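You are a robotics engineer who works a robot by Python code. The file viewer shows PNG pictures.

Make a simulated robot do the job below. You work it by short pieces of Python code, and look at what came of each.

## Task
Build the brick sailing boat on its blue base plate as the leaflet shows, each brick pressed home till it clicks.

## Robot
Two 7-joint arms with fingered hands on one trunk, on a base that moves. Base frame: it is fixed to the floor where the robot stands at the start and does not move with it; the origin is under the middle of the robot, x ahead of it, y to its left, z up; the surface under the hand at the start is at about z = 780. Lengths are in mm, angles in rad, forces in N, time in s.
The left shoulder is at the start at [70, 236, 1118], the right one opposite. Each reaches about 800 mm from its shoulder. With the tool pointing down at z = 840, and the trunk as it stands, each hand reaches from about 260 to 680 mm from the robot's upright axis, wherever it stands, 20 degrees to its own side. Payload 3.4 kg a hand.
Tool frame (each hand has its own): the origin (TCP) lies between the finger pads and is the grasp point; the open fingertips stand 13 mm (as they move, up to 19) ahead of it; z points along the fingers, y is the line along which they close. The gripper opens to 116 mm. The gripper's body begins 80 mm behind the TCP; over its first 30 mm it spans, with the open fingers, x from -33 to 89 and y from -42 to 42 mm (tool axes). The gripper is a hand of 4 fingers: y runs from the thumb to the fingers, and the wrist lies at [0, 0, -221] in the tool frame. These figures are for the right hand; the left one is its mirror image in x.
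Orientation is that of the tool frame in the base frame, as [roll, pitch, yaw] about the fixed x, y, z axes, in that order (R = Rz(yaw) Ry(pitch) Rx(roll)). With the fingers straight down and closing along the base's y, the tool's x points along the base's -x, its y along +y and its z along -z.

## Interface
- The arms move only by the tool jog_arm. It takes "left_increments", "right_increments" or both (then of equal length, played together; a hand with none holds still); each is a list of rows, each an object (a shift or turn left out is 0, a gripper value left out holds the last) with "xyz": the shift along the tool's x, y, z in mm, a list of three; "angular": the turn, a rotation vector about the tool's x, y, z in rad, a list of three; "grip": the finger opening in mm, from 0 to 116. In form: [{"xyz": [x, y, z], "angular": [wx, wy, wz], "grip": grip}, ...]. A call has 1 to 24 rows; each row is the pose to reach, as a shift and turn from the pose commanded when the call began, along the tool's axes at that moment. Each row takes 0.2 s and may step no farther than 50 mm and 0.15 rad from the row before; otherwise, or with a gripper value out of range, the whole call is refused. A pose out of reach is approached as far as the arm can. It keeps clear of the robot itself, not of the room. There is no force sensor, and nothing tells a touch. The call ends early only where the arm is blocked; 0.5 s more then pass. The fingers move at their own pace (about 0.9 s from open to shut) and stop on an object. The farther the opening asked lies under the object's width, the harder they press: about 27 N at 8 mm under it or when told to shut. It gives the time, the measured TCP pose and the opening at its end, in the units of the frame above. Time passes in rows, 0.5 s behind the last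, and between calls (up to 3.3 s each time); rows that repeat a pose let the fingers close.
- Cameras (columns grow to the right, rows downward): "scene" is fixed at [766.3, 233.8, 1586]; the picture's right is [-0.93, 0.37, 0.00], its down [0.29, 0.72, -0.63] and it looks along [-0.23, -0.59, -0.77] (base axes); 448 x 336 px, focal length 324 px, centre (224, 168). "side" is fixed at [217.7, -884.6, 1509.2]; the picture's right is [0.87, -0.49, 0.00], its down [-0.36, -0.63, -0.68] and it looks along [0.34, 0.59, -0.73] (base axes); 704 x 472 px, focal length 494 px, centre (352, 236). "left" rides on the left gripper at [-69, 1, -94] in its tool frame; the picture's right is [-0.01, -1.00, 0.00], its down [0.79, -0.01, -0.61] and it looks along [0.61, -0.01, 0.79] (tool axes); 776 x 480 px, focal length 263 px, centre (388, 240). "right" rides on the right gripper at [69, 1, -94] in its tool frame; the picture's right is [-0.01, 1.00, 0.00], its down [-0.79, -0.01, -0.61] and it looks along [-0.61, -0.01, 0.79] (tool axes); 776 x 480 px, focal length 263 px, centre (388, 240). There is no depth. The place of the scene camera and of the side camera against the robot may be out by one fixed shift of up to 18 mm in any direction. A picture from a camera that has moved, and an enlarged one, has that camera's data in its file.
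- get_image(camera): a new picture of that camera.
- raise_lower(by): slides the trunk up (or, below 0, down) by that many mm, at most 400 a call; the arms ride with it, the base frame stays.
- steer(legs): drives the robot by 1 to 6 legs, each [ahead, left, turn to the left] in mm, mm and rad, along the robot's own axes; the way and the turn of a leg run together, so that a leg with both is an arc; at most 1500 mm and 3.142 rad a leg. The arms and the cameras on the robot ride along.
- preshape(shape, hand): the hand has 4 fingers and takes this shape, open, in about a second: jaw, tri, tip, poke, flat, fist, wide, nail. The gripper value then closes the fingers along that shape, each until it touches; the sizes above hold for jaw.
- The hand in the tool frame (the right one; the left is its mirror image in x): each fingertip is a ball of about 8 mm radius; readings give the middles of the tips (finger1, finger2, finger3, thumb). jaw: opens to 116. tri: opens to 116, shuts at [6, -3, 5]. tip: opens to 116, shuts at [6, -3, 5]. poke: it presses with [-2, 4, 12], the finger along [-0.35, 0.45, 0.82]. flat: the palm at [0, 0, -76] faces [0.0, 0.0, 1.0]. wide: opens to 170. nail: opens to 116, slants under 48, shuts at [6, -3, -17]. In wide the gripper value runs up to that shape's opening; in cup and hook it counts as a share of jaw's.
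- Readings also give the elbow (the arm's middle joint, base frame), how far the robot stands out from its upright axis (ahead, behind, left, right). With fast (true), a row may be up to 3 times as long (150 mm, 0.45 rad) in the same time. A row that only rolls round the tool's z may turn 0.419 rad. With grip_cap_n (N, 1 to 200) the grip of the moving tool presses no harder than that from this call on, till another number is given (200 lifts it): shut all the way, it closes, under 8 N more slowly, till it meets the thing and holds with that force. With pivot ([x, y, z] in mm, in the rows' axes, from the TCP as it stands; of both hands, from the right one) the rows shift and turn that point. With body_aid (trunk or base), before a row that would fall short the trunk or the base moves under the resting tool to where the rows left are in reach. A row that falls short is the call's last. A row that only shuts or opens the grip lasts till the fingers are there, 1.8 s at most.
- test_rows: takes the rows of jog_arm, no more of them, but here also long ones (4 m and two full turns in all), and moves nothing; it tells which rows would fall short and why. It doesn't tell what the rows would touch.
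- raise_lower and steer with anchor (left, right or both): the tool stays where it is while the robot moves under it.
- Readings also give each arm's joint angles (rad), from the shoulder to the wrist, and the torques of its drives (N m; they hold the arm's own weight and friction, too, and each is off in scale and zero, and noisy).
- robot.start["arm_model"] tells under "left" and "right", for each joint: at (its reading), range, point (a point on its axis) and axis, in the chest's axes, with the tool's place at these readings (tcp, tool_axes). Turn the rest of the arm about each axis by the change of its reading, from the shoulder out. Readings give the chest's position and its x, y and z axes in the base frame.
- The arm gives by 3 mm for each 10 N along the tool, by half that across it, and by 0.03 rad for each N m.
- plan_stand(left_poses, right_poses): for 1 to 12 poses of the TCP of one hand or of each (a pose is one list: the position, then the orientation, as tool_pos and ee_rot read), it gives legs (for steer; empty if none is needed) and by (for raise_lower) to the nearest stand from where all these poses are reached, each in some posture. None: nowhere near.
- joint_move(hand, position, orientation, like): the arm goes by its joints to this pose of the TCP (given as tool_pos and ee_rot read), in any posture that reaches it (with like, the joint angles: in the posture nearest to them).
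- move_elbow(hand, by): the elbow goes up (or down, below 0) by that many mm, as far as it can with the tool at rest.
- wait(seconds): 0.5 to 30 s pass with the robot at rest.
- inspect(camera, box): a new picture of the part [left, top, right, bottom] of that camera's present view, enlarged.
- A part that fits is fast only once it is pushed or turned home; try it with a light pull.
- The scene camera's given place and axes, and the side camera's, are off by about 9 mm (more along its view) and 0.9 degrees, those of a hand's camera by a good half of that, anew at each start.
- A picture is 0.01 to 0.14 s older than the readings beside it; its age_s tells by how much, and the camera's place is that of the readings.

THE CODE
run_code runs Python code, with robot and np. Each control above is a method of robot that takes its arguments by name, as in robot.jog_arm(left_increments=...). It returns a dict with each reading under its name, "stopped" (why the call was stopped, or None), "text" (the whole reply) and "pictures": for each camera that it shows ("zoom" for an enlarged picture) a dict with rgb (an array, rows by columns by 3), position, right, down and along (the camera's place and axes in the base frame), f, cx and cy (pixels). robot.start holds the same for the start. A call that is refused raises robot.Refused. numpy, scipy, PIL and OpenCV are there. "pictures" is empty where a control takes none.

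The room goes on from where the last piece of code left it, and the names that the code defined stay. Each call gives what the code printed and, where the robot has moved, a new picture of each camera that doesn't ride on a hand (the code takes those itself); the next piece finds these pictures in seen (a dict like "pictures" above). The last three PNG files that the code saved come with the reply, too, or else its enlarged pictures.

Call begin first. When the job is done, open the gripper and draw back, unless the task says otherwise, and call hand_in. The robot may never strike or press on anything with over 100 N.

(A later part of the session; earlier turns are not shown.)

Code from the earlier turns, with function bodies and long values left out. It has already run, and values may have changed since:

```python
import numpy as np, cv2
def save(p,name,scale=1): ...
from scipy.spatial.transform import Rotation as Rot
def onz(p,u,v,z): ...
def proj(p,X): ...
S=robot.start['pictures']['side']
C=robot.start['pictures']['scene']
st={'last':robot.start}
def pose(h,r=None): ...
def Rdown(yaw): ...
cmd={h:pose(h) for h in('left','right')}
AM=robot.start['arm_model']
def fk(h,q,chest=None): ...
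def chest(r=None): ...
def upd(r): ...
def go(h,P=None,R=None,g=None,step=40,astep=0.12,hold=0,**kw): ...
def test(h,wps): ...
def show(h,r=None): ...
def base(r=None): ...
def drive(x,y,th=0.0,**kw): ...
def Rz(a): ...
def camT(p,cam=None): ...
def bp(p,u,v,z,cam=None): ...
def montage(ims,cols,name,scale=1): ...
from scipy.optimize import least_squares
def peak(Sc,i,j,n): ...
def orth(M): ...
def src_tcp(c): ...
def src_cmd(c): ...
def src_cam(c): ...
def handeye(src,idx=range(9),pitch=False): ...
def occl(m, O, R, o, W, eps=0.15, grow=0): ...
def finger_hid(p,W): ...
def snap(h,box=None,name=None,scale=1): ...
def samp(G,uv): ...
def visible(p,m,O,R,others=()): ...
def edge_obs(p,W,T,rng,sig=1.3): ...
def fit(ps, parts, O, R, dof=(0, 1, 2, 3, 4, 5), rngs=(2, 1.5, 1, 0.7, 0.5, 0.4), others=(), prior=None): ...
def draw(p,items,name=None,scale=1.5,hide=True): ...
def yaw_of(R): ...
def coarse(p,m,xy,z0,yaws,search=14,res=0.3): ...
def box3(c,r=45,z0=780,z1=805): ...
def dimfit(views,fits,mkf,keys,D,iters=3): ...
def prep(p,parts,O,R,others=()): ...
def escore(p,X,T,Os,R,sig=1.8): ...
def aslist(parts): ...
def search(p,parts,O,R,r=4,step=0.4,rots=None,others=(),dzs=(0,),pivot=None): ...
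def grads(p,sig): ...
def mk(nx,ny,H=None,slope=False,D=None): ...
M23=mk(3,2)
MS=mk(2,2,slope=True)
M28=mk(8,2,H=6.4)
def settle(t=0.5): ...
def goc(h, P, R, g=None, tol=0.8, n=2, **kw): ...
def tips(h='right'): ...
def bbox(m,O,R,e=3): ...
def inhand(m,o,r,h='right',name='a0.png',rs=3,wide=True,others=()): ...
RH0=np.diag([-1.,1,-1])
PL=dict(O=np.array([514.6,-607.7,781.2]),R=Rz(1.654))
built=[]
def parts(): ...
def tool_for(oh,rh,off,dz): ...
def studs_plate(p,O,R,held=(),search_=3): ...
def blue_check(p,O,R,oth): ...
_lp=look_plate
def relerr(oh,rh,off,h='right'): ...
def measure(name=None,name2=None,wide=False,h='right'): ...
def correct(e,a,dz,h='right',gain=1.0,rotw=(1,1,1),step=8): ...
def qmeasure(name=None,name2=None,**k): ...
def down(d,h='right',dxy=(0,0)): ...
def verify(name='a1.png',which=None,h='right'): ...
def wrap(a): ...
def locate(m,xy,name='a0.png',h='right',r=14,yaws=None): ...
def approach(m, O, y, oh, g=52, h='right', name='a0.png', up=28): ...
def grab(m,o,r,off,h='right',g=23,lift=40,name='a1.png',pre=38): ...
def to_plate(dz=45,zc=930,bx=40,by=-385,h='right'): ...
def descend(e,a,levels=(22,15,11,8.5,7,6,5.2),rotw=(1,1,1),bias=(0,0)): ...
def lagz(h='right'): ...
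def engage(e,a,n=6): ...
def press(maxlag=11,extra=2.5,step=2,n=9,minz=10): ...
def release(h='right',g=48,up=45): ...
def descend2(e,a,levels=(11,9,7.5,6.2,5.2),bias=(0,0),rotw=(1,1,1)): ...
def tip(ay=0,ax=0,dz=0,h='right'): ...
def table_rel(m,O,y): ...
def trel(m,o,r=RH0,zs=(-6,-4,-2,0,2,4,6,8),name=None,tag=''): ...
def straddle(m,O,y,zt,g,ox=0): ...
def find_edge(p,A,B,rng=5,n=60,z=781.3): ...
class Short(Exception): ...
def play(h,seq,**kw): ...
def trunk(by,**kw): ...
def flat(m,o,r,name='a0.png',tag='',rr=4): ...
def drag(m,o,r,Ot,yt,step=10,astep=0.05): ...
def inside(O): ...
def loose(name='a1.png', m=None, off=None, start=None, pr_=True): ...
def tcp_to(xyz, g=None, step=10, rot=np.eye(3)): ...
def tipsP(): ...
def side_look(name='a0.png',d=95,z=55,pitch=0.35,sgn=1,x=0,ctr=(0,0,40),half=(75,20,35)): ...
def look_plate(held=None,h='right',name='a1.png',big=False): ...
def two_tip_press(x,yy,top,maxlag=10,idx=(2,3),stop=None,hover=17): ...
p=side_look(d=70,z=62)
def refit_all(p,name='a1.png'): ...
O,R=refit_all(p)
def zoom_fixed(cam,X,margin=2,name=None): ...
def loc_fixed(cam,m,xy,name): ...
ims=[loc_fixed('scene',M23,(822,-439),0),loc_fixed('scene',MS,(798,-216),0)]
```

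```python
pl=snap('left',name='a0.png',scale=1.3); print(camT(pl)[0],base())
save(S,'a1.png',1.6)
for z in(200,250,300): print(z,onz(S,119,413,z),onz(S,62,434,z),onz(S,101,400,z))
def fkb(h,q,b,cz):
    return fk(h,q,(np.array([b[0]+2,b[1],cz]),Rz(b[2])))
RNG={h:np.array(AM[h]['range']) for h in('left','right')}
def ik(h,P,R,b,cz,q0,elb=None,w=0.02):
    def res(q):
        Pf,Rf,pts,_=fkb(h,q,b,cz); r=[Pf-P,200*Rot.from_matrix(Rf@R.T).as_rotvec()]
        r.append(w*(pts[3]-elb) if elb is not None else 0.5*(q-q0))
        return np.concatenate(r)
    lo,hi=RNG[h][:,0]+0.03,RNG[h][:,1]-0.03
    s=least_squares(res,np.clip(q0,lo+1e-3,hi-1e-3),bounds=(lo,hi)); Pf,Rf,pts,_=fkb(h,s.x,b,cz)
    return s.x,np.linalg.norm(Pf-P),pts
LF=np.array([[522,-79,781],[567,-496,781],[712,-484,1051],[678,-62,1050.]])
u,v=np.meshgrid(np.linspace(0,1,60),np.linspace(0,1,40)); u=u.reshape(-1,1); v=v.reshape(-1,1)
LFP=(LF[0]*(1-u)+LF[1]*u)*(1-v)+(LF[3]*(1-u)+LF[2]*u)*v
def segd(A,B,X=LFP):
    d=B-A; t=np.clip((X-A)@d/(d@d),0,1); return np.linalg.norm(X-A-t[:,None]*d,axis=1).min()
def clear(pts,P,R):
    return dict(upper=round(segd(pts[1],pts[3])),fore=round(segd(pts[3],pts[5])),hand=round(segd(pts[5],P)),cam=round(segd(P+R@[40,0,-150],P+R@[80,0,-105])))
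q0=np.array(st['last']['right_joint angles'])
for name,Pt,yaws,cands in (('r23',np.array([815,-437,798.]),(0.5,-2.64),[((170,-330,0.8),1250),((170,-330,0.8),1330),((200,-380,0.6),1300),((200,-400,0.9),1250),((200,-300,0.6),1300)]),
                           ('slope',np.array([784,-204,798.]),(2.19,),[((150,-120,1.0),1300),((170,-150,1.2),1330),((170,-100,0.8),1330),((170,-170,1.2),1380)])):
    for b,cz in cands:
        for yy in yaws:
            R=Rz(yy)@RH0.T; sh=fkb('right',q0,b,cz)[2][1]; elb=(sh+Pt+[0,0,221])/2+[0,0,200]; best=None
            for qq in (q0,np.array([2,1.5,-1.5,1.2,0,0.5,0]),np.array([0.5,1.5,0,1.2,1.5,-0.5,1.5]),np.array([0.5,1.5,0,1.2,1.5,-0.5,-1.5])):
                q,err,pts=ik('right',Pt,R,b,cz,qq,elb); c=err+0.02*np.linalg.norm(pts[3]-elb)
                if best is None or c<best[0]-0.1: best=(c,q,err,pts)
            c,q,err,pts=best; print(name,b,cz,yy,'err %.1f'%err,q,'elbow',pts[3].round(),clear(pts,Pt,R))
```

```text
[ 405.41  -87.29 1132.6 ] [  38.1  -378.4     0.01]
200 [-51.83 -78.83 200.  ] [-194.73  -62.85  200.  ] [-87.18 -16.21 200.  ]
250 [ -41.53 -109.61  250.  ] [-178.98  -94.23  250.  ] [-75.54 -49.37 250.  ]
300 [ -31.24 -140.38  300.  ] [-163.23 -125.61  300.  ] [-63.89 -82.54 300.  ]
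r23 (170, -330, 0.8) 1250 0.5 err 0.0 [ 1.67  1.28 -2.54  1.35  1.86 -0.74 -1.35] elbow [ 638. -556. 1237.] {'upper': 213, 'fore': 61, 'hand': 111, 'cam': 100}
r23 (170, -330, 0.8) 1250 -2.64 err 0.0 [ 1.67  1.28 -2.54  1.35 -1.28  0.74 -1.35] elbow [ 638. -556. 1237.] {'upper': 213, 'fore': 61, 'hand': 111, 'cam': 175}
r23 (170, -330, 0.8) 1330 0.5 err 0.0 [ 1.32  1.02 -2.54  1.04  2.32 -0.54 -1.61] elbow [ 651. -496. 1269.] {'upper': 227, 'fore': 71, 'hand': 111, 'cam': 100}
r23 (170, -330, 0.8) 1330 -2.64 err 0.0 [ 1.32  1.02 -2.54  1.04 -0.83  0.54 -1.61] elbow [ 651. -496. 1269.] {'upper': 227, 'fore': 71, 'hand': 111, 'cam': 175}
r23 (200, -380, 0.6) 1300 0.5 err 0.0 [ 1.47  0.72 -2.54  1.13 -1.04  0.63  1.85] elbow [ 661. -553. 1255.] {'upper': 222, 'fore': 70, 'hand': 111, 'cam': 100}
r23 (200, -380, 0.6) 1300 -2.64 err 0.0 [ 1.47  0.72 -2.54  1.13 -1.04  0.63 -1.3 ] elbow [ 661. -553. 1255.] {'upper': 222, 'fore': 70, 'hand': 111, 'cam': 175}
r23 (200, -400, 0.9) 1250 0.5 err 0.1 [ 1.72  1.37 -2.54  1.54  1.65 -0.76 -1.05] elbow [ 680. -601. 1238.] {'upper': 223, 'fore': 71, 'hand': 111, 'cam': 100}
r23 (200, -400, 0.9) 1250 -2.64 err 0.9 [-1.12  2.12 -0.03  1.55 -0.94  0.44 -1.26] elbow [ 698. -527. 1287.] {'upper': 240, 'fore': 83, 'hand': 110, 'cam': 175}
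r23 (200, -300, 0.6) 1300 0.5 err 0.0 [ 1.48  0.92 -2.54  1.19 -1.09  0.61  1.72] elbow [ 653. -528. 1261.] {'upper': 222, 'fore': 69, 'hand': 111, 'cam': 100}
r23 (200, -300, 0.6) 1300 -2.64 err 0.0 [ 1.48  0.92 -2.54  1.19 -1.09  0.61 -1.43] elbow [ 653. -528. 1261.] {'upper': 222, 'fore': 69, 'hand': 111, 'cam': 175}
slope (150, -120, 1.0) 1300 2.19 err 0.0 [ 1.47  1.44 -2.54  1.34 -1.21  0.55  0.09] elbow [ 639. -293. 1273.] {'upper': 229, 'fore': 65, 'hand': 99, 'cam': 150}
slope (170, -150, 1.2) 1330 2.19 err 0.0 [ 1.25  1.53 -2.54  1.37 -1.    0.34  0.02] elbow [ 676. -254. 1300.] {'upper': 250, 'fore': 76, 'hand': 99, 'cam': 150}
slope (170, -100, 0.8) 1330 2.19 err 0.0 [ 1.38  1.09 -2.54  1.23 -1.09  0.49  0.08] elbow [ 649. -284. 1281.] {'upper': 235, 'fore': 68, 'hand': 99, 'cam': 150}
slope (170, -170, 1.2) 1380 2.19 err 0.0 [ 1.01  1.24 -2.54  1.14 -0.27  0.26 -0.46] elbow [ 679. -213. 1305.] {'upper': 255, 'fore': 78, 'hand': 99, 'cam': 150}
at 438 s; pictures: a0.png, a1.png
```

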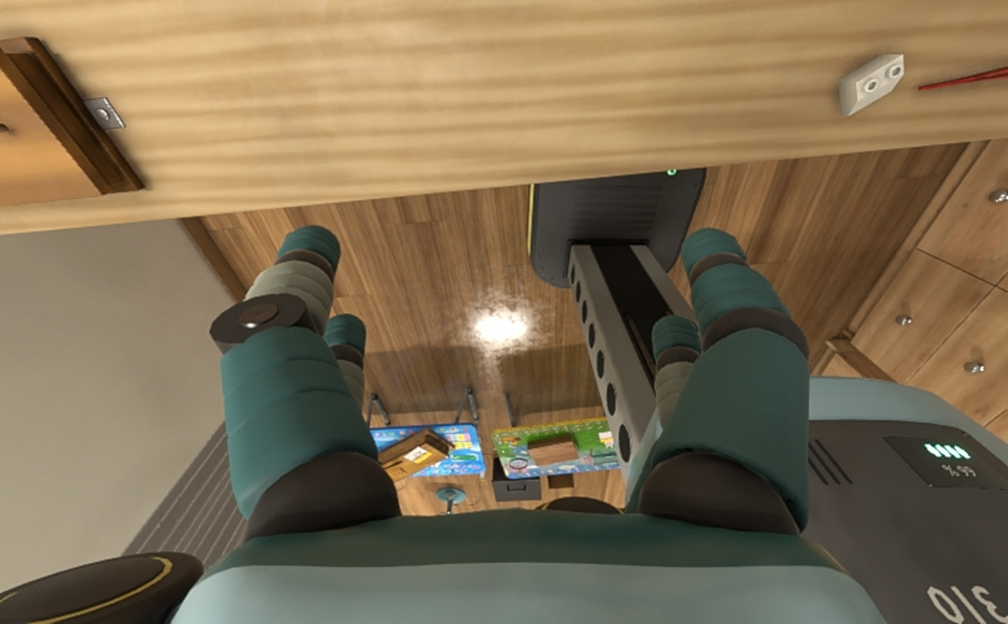

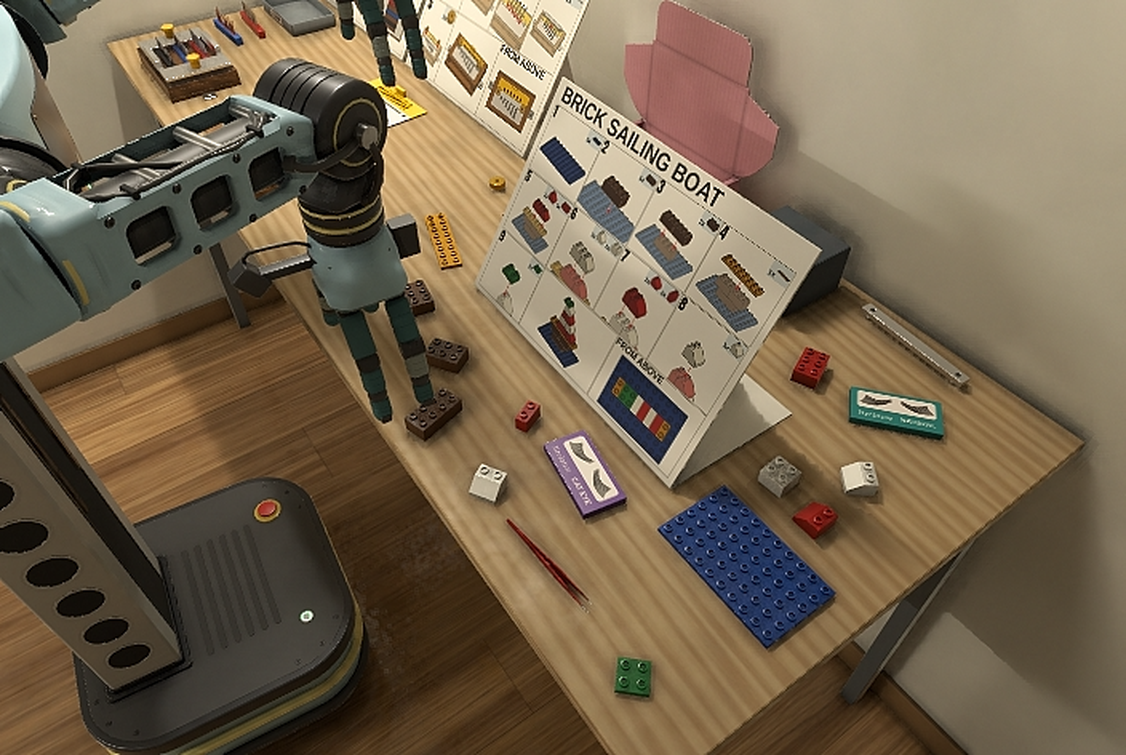

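```python
def stand_ok(b):
    c=Rz(b[2])[:2,:2]; leg=c.T@(np.array([415,-693.])-b[:2]); d=np.hypot(max(abs(leg[0])-170,0),max(abs(leg[1])-160,0))-95-25
    col=[np.array(b[:2])+c@np.array(k) for k in((-45,85),(-45,-85),(-195,85),(-195,-85))]
    return d,min(288-0.108*k[1]-k[0] for k in col)
def sweep(Pt,R,b,cz):
    out=[]; sh=fkb('right',q0,b,cz)[2][1]; W=Pt+[0,0,221]; ax=(W-sh)/np.linalg.norm(W-sh); up=np.array([0,0,1.])-ax*ax[2]; up/=np.linalg.norm(up); rt=np.cross(ax,up)
    for s in(0,0.35,0.7,1.05):
        elb=(sh+W)/2+200*(up*np.cos(s)+rt*np.sin(s))
        q,err,pts=ik('right',Pt,R,b,cz,np.array([-0.8,2.1,0.3,1.6,2.0,-0.7,0.5]),elb)
        out.append((round(err,1),clear(pts,Pt,R)['fore'],q))
    return out
for name,Pt,yy,cands in (('r23',np.array([815,-437,798.]),-2.64,[((x,y_,t),cz) for x,y_,t in((300,-330,0),(280,-350,0.4),(250,-370,0.8),(220,-400,1.1)) for cz in(1130,1210)]),
                         ('slope',np.array([784,-204,798.]),2.19,[((x,y_,t),cz) for x,y_,t in((280,50,0),(260,0,0.4),(230,-60,0.8),(210,-130,1.2)) for cz in(1160,1240)])):
    for b,cz in cands:
        o_=sweep(Pt,Rz(yy)@RH0.T,np.array(b,float),cz); print(name,b,cz,np.round(stand_ok(np.array(b,float))),[(a_[0],a_[1]) for a_ in o_],o_[1][2])
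```

```text
r23 (300, -330, 0) 1130 [83. 59.] [(np.float64(56.6), 49), (np.float64(56.6), 49), (np.float64(56.6), 49), (np.float64(56.6), 49)] [-1.12  2.54  0.74  1.83  1.81 -0.74  2.07]
r23 (300, -330, 0) 1210 [83. 59.] [(np.float64(99.0), 64), (np.float64(99.0), 64), (np.float64(99.0), 64), (np.float64(99.0), 64)] [-1.12  2.54  0.56  1.89  1.7  -0.51  2.13]
r23 (280, -350, 0.4) 1130 [88. 64.] [(np.float64(0.0), 72), (np.float64(0.0), 72), (np.float64(0.0), 71), (np.float64(0.0), 68)] [-0.96  2.54  0.31  1.78  2.1  -0.7   2.06]
r23 (280, -350, 0.4) 1210 [88. 64.] [(np.float64(19.2), 76), (np.float64(19.2), 76), (np.float64(19.2), 76), (np.float64(19.2), 76)] [-1.12  2.54  0.28  1.75  1.96 -0.51  2.15]
r23 (250, -370, 0.8) 1130 [63. 58.] [(np.float64(0.0), 83), (np.float64(0.0), 81), (np.float64(0.0), 75), (np.float64(0.0), 67)] [-0.55  2.4  -0.4   1.97  2.32 -0.46  1.86]
r23 (250, -370, 0.8) 1210 [63. 58.] [(np.float64(0.0), 92), (np.float64(0.0), 90), (np.float64(0.0), 84), (np.float64(0.0), 74)] [-0.9   2.28 -0.21  1.82  2.12 -0.36  2.03]
r23 (220, -400, 1.1) 1130 [27. 64.] [(np.float64(0.0), 82), (np.float64(0.0), 79), (np.float64(0.0), 70), (np.float64(0.0), 58)] [-0.13  2.25 -0.97  1.96  2.33 -0.47  1.74]
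r23 (220, -400, 1.1) 1210 [27. 64.] [(np.float64(0.0), 91), (np.float64(0.0), 88), (np.float64(0.0), 80), (np.float64(0.0), 67)] [-0.39  2.03 -0.81  1.81  2.13 -0.36  1.9 ]
slope (280, 50, 0) 1160 [463.  38.] [(np.float64(17.8), 41), (np.float64(17.8), 41), (np.float64(17.8), 41), (np.float64(17.8), 41)] [-1.12  2.54  0.44  1.6   2.18 -0.7   2.97]
slope (280, 50, 0) 1240 [463.  38.] [(np.float64(65.2), 39), (np.float64(65.2), 39), (np.float64(65.2), 39), (np.float64(65.2), 39)] [-1.12  2.54  0.28  1.71  2.17 -0.41  2.97]
slope (260, 0, 0.4) 1160 [419.  47.] [(np.float64(1.6), 71), (np.float64(1.6), 71), (np.float64(1.6), 71), (np.float64(1.6), 71)] [-0.85  2.54 -0.13  1.83  2.48 -0.43  2.97]
slope (260, 0, 0.4) 1240 [419.  47.] [(np.float64(10.6), 75), (np.float64(10.6), 75), (np.float64(10.6), 75), (np.float64(10.6), 75)] [-1.12  2.54 -0.06  1.72  2.49 -0.28  2.97]
slope (230, -60, 0.8) 1160 [322.  45.] [(np.float64(0.0), 77), (np.float64(0.0), 76), (np.float64(0.0), 76), (np.float64(0.1), 76)] [-0.55  2.35 -0.64  1.98  2.51 -0.3   2.97]
slope (230, -60, 0.8) 1240 [322.  45.] [(np.float64(0.0), 84), (np.float64(0.0), 83), (np.float64(0.1), 83), (np.float64(0.1), 83)] [-0.95  2.25 -0.4   1.8   2.53 -0.18  2.97]
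slope (210, -130, 1.2) 1160 [246.  37.] [(np.float64(0.0), 79), (np.float64(0.0), 74), (np.float64(0.0), 63), (np.float64(0.0), 44)] [ 0.23  2.19 -1.45  2.   -0.99  0.39  0.04]
slope (210, -130, 1.2) 1240 [246.  37.] [(np.float64(0.0), 85), (np.float64(0.0), 81), (np.float64(0.0), 71), (np.float64(0.0), 55)] [ 0.25  1.92 -1.53  1.82 -1.24  0.31  0.25]
at 438 s; pictures: none, as the robot has not moved
```

```python
go('right',[400,-620,1010],Rdown(-np.pi-0.6),g=52)
trunk(150)
drive(38,-360,0.8)
r=drive(235,-355,0.8); show('right'); print(r['stands out'])
def armclear(h='right'):
    r=st['last']; P,R=pose(h); pts=fk(h,r[h+'_joint angles'],chest())[2]; return clear(pts,P,R)
print(armclear())
```

```text
chest [40.0, -377.5, 1211.3]
base [  34.6  -362.3     0.79]
base [ 235.3  -348.      0.81]
right P [ 652.9 -258.8 1162.4] e [3.14, 0.001, -2.939] open 51.5 dP(meas-cmd) [0. 0. 0.] dR mrad [0. 0. 0.] 
   q [-0.274, 2.173, 0.707, 2.107, 2.248, -1.555, -0.138] elb [649.6, -564.1, 1371.9]
[420.0, 263.0, 566.0, 526.0]
{'upper': 291, 'fore': 328, 'hand': 119, 'cam': 248}
at 447 s; pictures: scene, side
```

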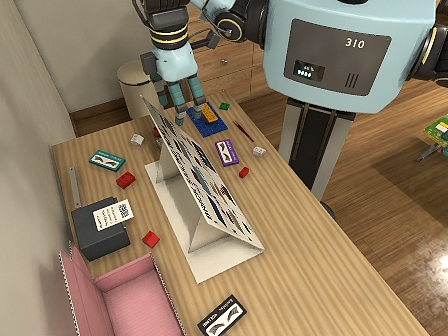

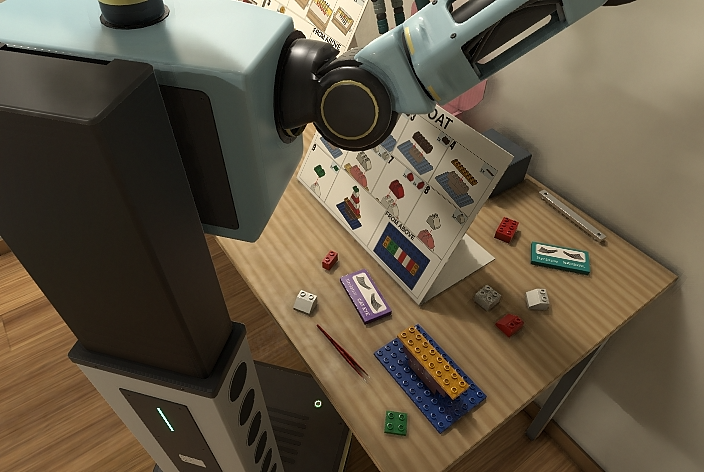

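```python
go('right',[760,-290,1120],Rdown(-4.0),g=116); go('right',[800,-200,1110],Rdown(-4.6),hold=1); show('right'); print(armclear())
v1=snap('right',name='a0.png',scale=1.8)
go('right',[815,-330,1090],Rdown(-4.6),hold=1); show('right'); print(armclear())
v2=snap('right',name='a1.png',scale=1.8)
```

```text
right P [ 800.  -199.1 1108.4] e [-3.14, 0.001, 1.68] open 115.3 dP(meas-cmd) [ 0.   0.9 -1.6] dR mrad [-1.17  1.47 -3.19] 
   q [-0.648, 2.407, 0.6, 1.539, 2.225, -1.393, 1.112] elb [671.5, -473.9, 1366.9]
{'upper': 282, 'fore': 298, 'hand': 125, 'cam': 196}
right P [ 817.8 -329.6 1087.6] e [-3.14, 0.0, 1.681] open 115.3 dP(meas-cmd) [ 2.8  0.4 -2.4] dR mrad [-0.18  1.58 -2.19] 
   q [-0.25, 1.962, 0.314, 1.806, 1.951, -1.525, 1.031] elb [668.3, -597.3, 1311.9]
{'upper': 266, 'fore': 262, 'hand': 124, 'cam': 183}
at 452 s; pictures: scene, side, a0.png, a1.png
```

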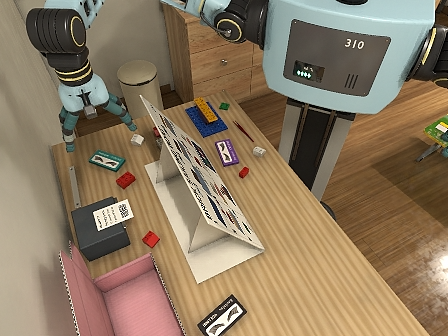

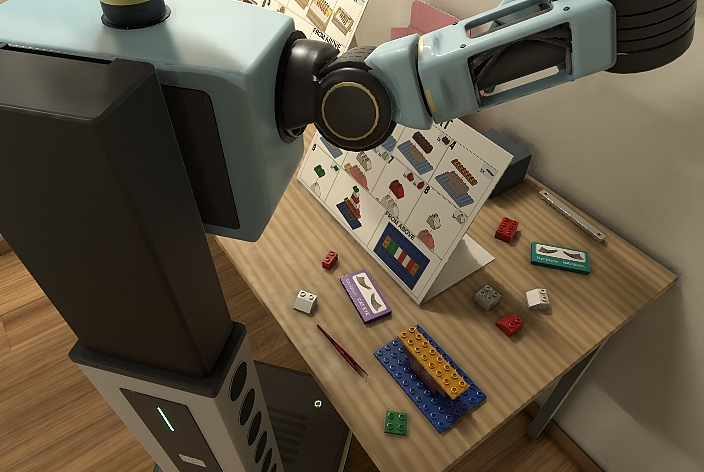

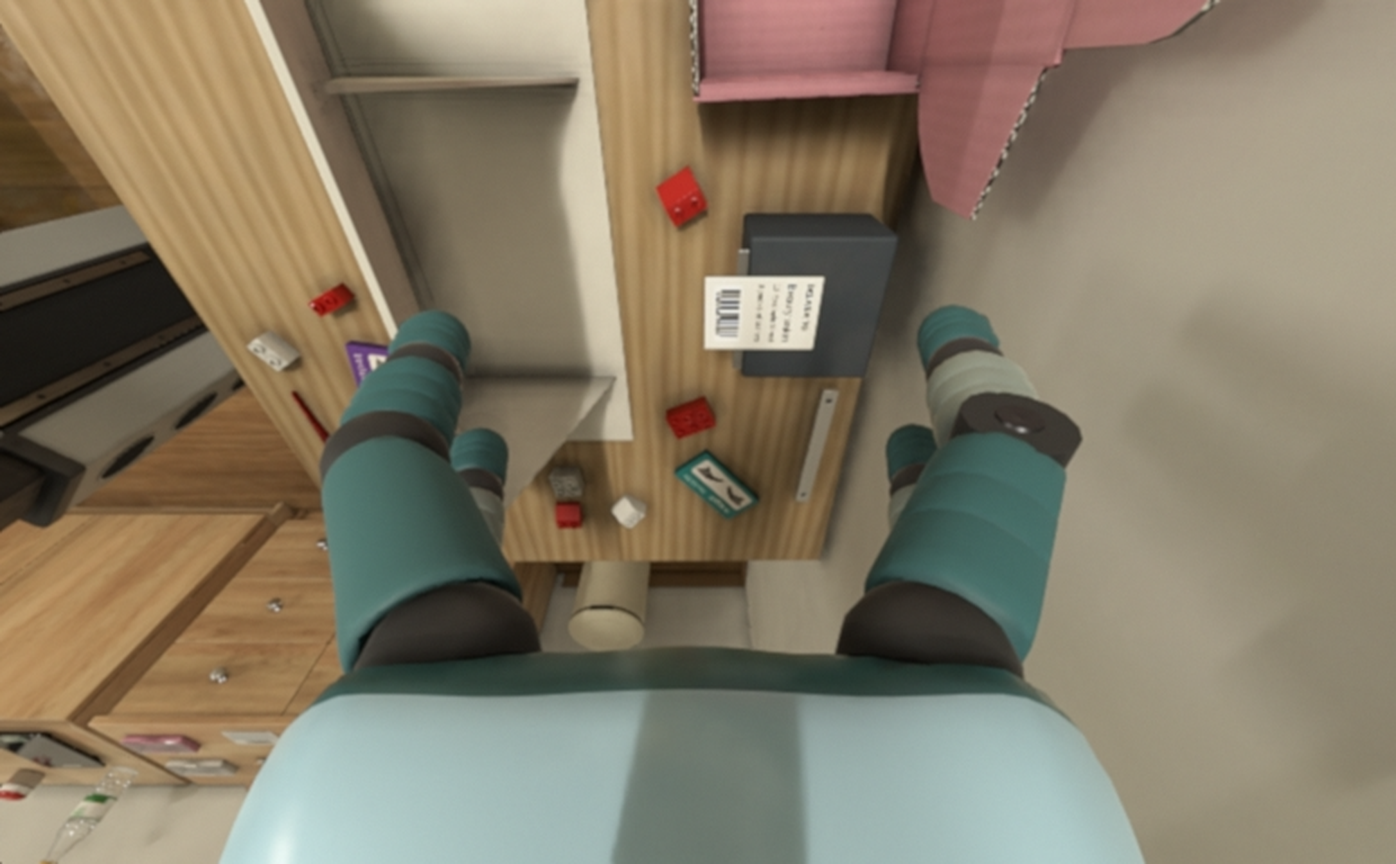

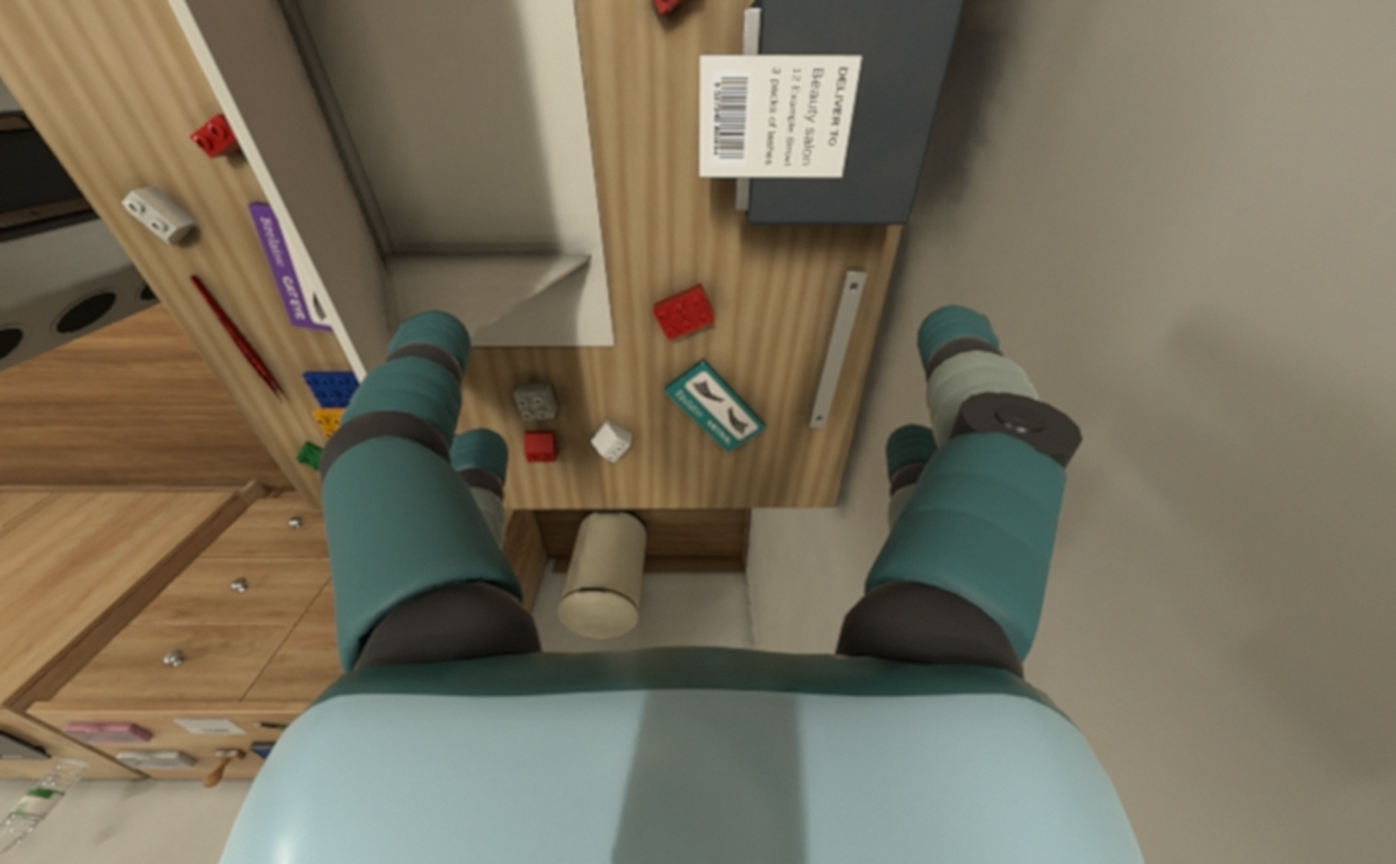

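```python
def tri2(obs):
    A=np.zeros((3,3));b=np.zeros(3);rs=[]
    for p,u,v in obs:
        o,Rc=camT(p); d=Rc@np.array([(u-p['cx'])/p['f'],(v-p['cy'])/p['f'],1]); d/=np.linalg.norm(d); M=np.eye(3)-np.outer(d,d);A+=M;b+=M@o;rs.append((o,d))
    X=np.linalg.solve(A,b); return X.round(1),[round(float(np.linalg.norm(np.cross(X-o,d))),1) for o,d in rs]
k=1/1.8
for n,a_,b_ in(('label front +y',(705,277),(700,56)),('label front -y',(704,349),(700,177)),('label back +y',(825,277),(862,56)),('printer front -y top',(741,376),(748,223)),('printer back -y top',(864,377),(906,223)),('base corner',(633,440),(613,346)),('gusset',(614,378),(590,256))):
    print(n,tri2([(v1,a_[0]*k,a_[1]*k),(v2,b_[0]*k,b_[1]*k)]))
print('printer +y top',bp(v1,749*k,237*k,860),'bottom',bp(v1,744*k,214*k,781))
# pink box corner with the scene camera
print('pink top corner',tri2([(v1,697*k,101*k),(C,150,254)]))
print('pink back corner',tri2([(v1,917*k,92*k),(C,92.5,282)]))
print('top edge',bp(v1,245*k,0,1051),bp(v1,385*k,330*k,1051),bp(v2,180*k,0,1051),bp(v2,360*k,365*k,1051))
print('r23',bp(v2,684*k,312*k,795),'slope',bp(v1,682*k,197*k,792))
```

```text
label front +y (array([ 810.4, -250.1,  858. ]), [0.2, 0.2])
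label front -y (array([ 816.3, -309.7,  859.8]), [0.5, 0.5])
label back +y (array([ 900.7, -240.9,  858.1]), [0.3, 0.3])
printer front -y top (array([ 851.5, -334.5,  856.3]), [0.4, 0.4])
printer back -y top (array([ 957.1, -323.1,  858.8]), [0.4, 0.4])
base corner (array([ 750.8, -472.9,  785.8]), [0.5, 0.5])
gusset (array([ 731.1, -389.8,  787.7]), [0.8, 0.8])
printer +y top [ 838.43 -217.44  860.  ] bottom [ 841.14 -219.58  781.  ]
pink top corner (array([ 800.4, -140.5,  857.7]), [7.2, 7.2])
pink back corner (array([ 939.7, -124.9,  845.1]), [7.3, 7.3])
top edge [ 674.7  -123.37 1051.  ] [ 683.08 -215.29 1051.  ] [ 692.62 -255.74 1051.  ] [ 702.2  -349.04 1051.  ]
r23 [ 814.85 -428.08  795.  ] slope [ 787.47 -209.51  792.  ]
at 452 s; pictures: none, as the robot has not moved
```

```python
LF=np.array([[522,-79,781],[567,-496,781],[718,-484,1051],[672,-62,1050.]])
LFP=(LF[0]*(1-u)+LF[1]*u)*(1-v)+(LF[3]*(1-u)+LF[2]*u)*v
def segd(A,B):
    X=LFP; d=B-A; t=np.clip((X-A)@d/(d@d),0,1); return np.linalg.norm(X-A-t[:,None]*d,axis=1).min()
go('right',[830,-400,1090],Rdown(-5.2),g=50); go('right',[830,-428,1090],Rdown(-5.78)); show('right')
test('right',[([825,-428,900],Rdown(-5.78)),([815,-428,797],Rdown(-5.78))])
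for z in(1000,930,880):
    go('right',[825,-428,z],step=25,hold=1); c=armclear(); print(z,c,st['last']['right_elbow'])
    if c['fore']<85: break
O,y=locate(M23,(815,-428),yaws=np.arange(-3.2,-2.0,0.03))
```

```text
right P [ 830.8 -426.9 1087.8] e [-3.139, 0.001, 0.503] open 49.2 dP(meas-cmd) [ 0.8  1.1 -2.2] dR mrad [ 1.79  2.13 -0.19] 
   q [0.485, 1.904, -0.391, 1.836, 1.888, -1.602, 2.002] elb [629.8, -651.9, 1292.5]
every row is in reach
right fingertips at the last pose, as now bent (base frame): [[848.0, -447.0, 791.0], [814.0, -465.0, 791.0], [783.0, -407.0, 791.0], [816.0, -389.0, 791.0]]
1000 {'upper': 276, 'fore': 196, 'hand': 113, 'cam': 180} [631.3, -655.2, 1281.3]
930 {'upper': 257, 'fore': 142, 'hand': 114, 'cam': 155} [646.6, -648.7, 1257.3]
880 {'upper': 240, 'fore': 103, 'hand': 110, 'cam': 150} [657.3, -641.1, 1232.4]
found [ 813.91 -430.55  780.7 ] yaw -2.623 ring 0.67 [0.759] {'n': 396, 'inl': 0.84, 'med': 0.065}
at 459 s; pictures: scene, side, a0.png
```

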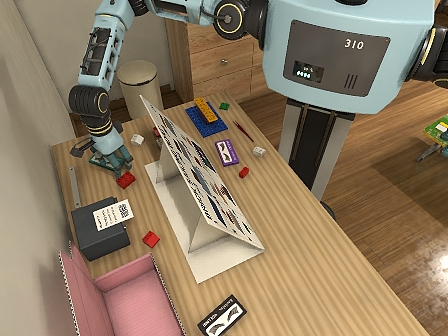

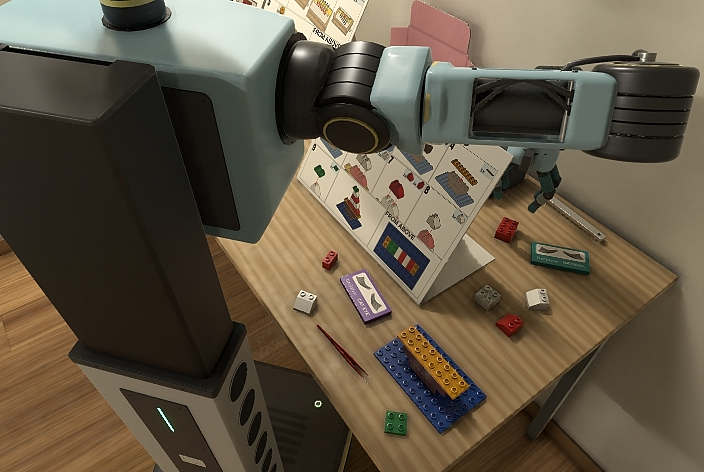

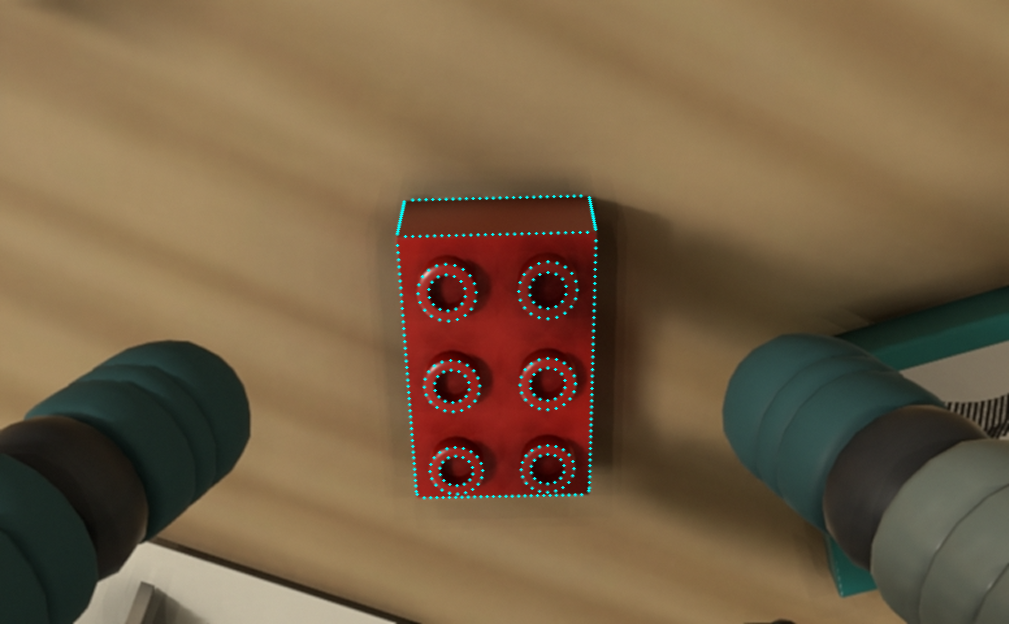

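```python
def elbow(by,h='right'):
    P0=pose(h)[0]; r=upd(robot.move_elbow(hand=h,by=float(by))); print('elbow',r[h+'_elbow'],'tcp moved',pose(h)[0]-P0,armclear(h),r[h+'_joint angles'])
elbow(70)
go('right',[818,-430,850],step=15,hold=1); print(armclear(),st['last']['right_elbow'])
```

```text
elbow [670.6, -596.3, 1300.6] tcp moved [ 0.4 -0.5 -0.1] {'upper': 261, 'fore': 115, 'hand': 110, 'cam': 150} [-0.318, 1.988, -0.354, 1.855, 1.854, -0.826, 2.037]
{'upper': 249, 'fore': 95, 'hand': 104, 'cam': 152} [677.5, -596.1, 1282.8]
at 462 s; pictures: scene, side
```

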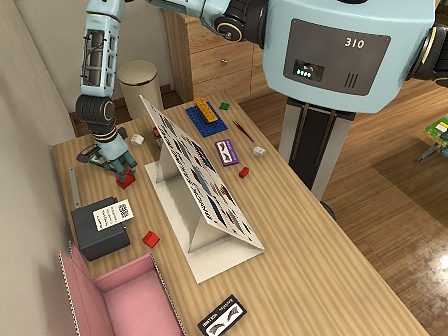

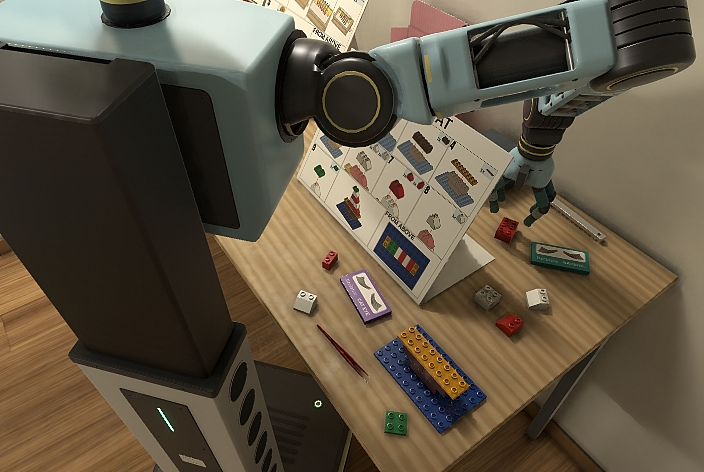

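```python
elbow(25); st['off_right']=np.clip(pose('right')[0]-cmd['right'][0],-4,4)
o,r=approach(M23,O,y,[0,0,17.5],g=48); print(armclear()); show('right')
assert abs(o[0])<1.8 and abs(o[1])<2.5
grab(M23,o,r,[-8,0,51.2],g=23,lift=50)
```

```text
elbow [683.7, -568.0, 1309.2] tcp moved [-0.3  0.4  0.2] {'upper': 257, 'fore': 99, 'hand': 104, 'cam': 151} [-0.524, 2.086, -0.319, 1.841, 1.953, -0.642, 2.007]
brick in tool [-0.07  0.33 17.73] rot [ 3.  7. -3.] {'n': 384, 'inl': 0.82, 'med': 0.07}
{'upper': 227, 'fore': 76, 'hand': 105, 'cam': 171}
right P [ 813.7 -427.7  799. ] e [-3.139, 0.007, 0.524] open 47.6 dP(meas-cmd) [ 0.69  2.43 -1.35] dR mrad [-1.27  7.36 -4.29] 
   q [-0.801, 2.026, -0.134, 1.758, 1.862, -0.579, 2.047] elb [696.5, -560.3, 1272.5]
   tips [[18.7, 20.4, 4.3], [-19.2, 20.9, 4.0], [-18.7, -19.6, 4.4], [19.5, -20.2, 3.5]] open 28.1
in hand [-0.2  -0.06 16.92] tilt/yaw mrad [-9.01  5.96  4.66] {'n': 330, 'inl': 0.95, 'med': 0.038}
at 470 s; pictures: scene, side, a0.png, a1.png
```

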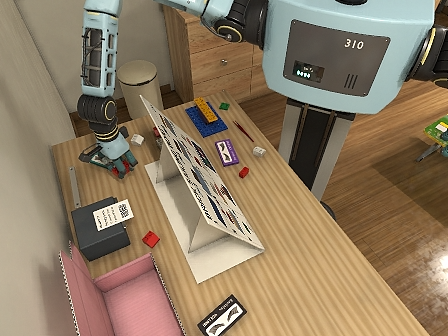

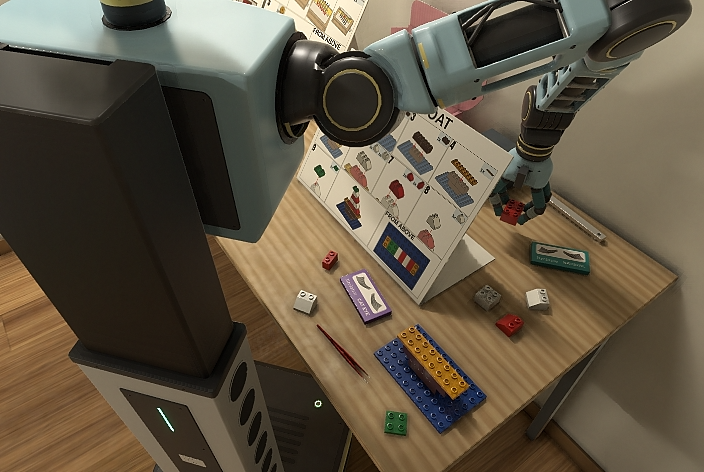

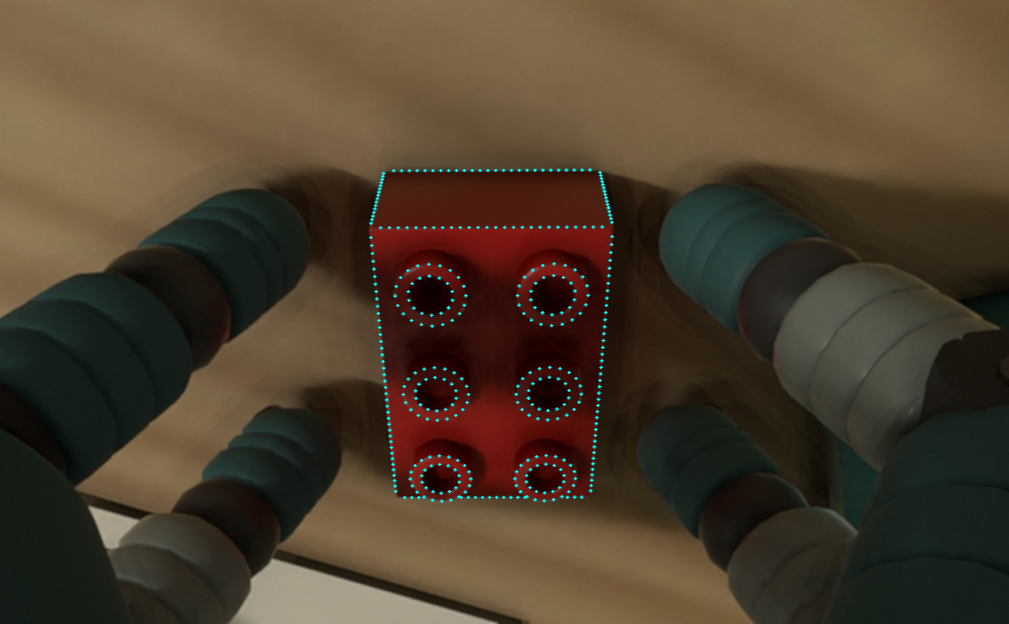

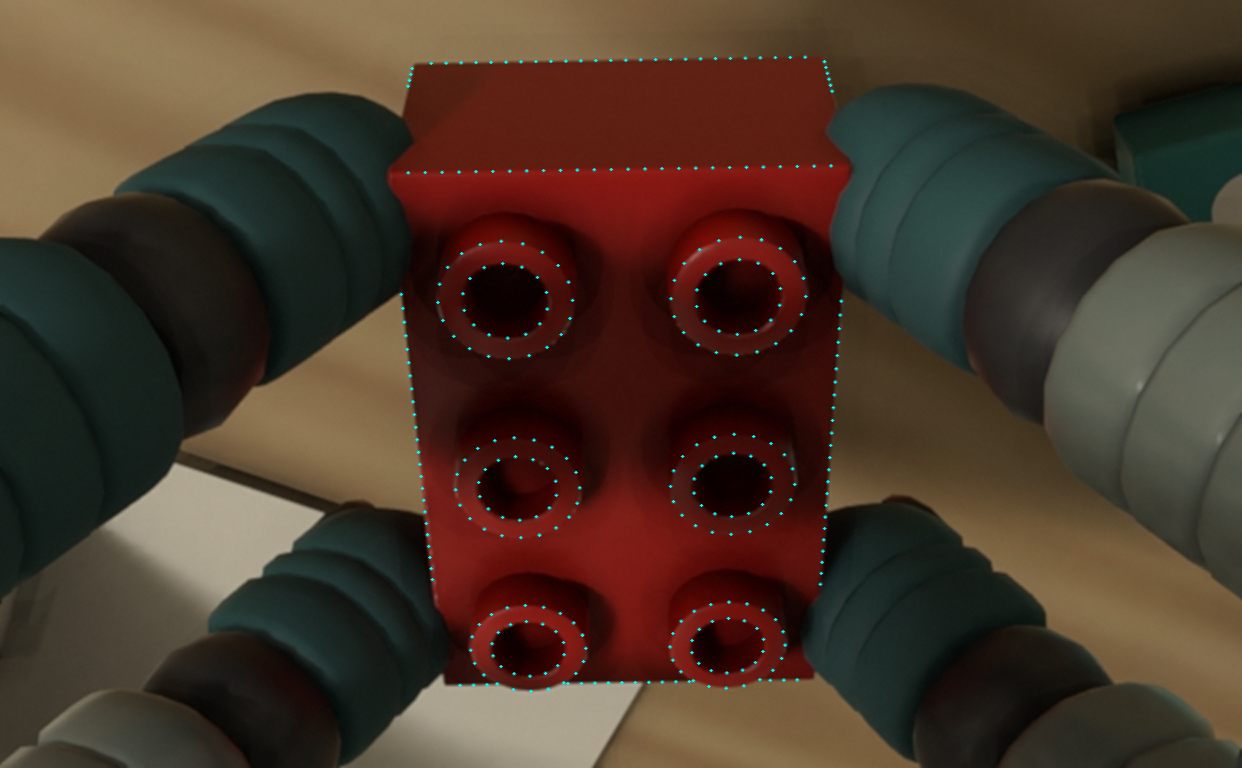

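```python
go('right',[825,-428,950],step=30); go('right',[825,-428,1110],step=40)
go('right',[780,-380,1120],Rdown(-4.3)); go('right',[680,-310,1130],Rdown(-2.8)); show('right')
drive(38,-365,0.8); drive(40,-385,0.0)
go('right',[430,-620,1080],Rdown(-np.pi+0.3)); trunk(-130)
show('right')
e,a=to_plate(zc=930)
```

```text
right P [ 679.  -306.5 1129.2] e [-3.141, -0.004, -2.802] open 28.1 dP(meas-cmd) [-1.   3.5 -0.8] dR mrad [-1.89  3.57 -2.  ] 
   q [-0.014, 2.028, 0.361, 2.211, 2.138, -1.553, -0.382] elb [639.4, -610.4, 1343.9]
base [  30.8  -366.6     0.79]
base [  32.1  -386.3    -0.01]
chest [33.5, -386.6, 1084.6]
right P [ 430.9 -620.3  948.5] e [-3.139, 0.003, -2.844] open 28.1 dP(meas-cmd) [0. 0. 0.] dR mrad [0. 0. 0.] 
   q [-0.504, 2.281, 0.641, 2.094, 2.11, -1.288, -1.035] elb [208.6, -823.1, 1242.2]
right P [ 497.6 -616.4  896.5] e [3.132, 0.006, -1.46] open 28.1 dP(meas-cmd) [-0.65 -0.72 -0.25] dR mrad [-0.48 -0.11 -1.65] 
   q [-0.894, 2.358, 0.824, 1.819, 1.993, -1.262, -2.475] elb [269.9, -803.0, 1200.4]
in hand [-0.21 -0.25 16.73] tilt/yaw mrad [ 5.05  5.4  12.54] {'n': 334, 'inl': 0.88, 'med': 0.067}
plate [ 497.06 -608.89  782.6 ] yaw 1.6833 tilt [-1.36  1.38] studs 17 res 0.040 ring-edge diff [-0.02 -0.05 -0.03] {'n': 1069, 'inl': 0.59, 'med': 0.097}
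  REL pos [ 0.64  0.1  45.96] rot mrad [15.79 -2.19 10.88]
at 494 s; pictures: scene, side, a0.png, a1.png
```

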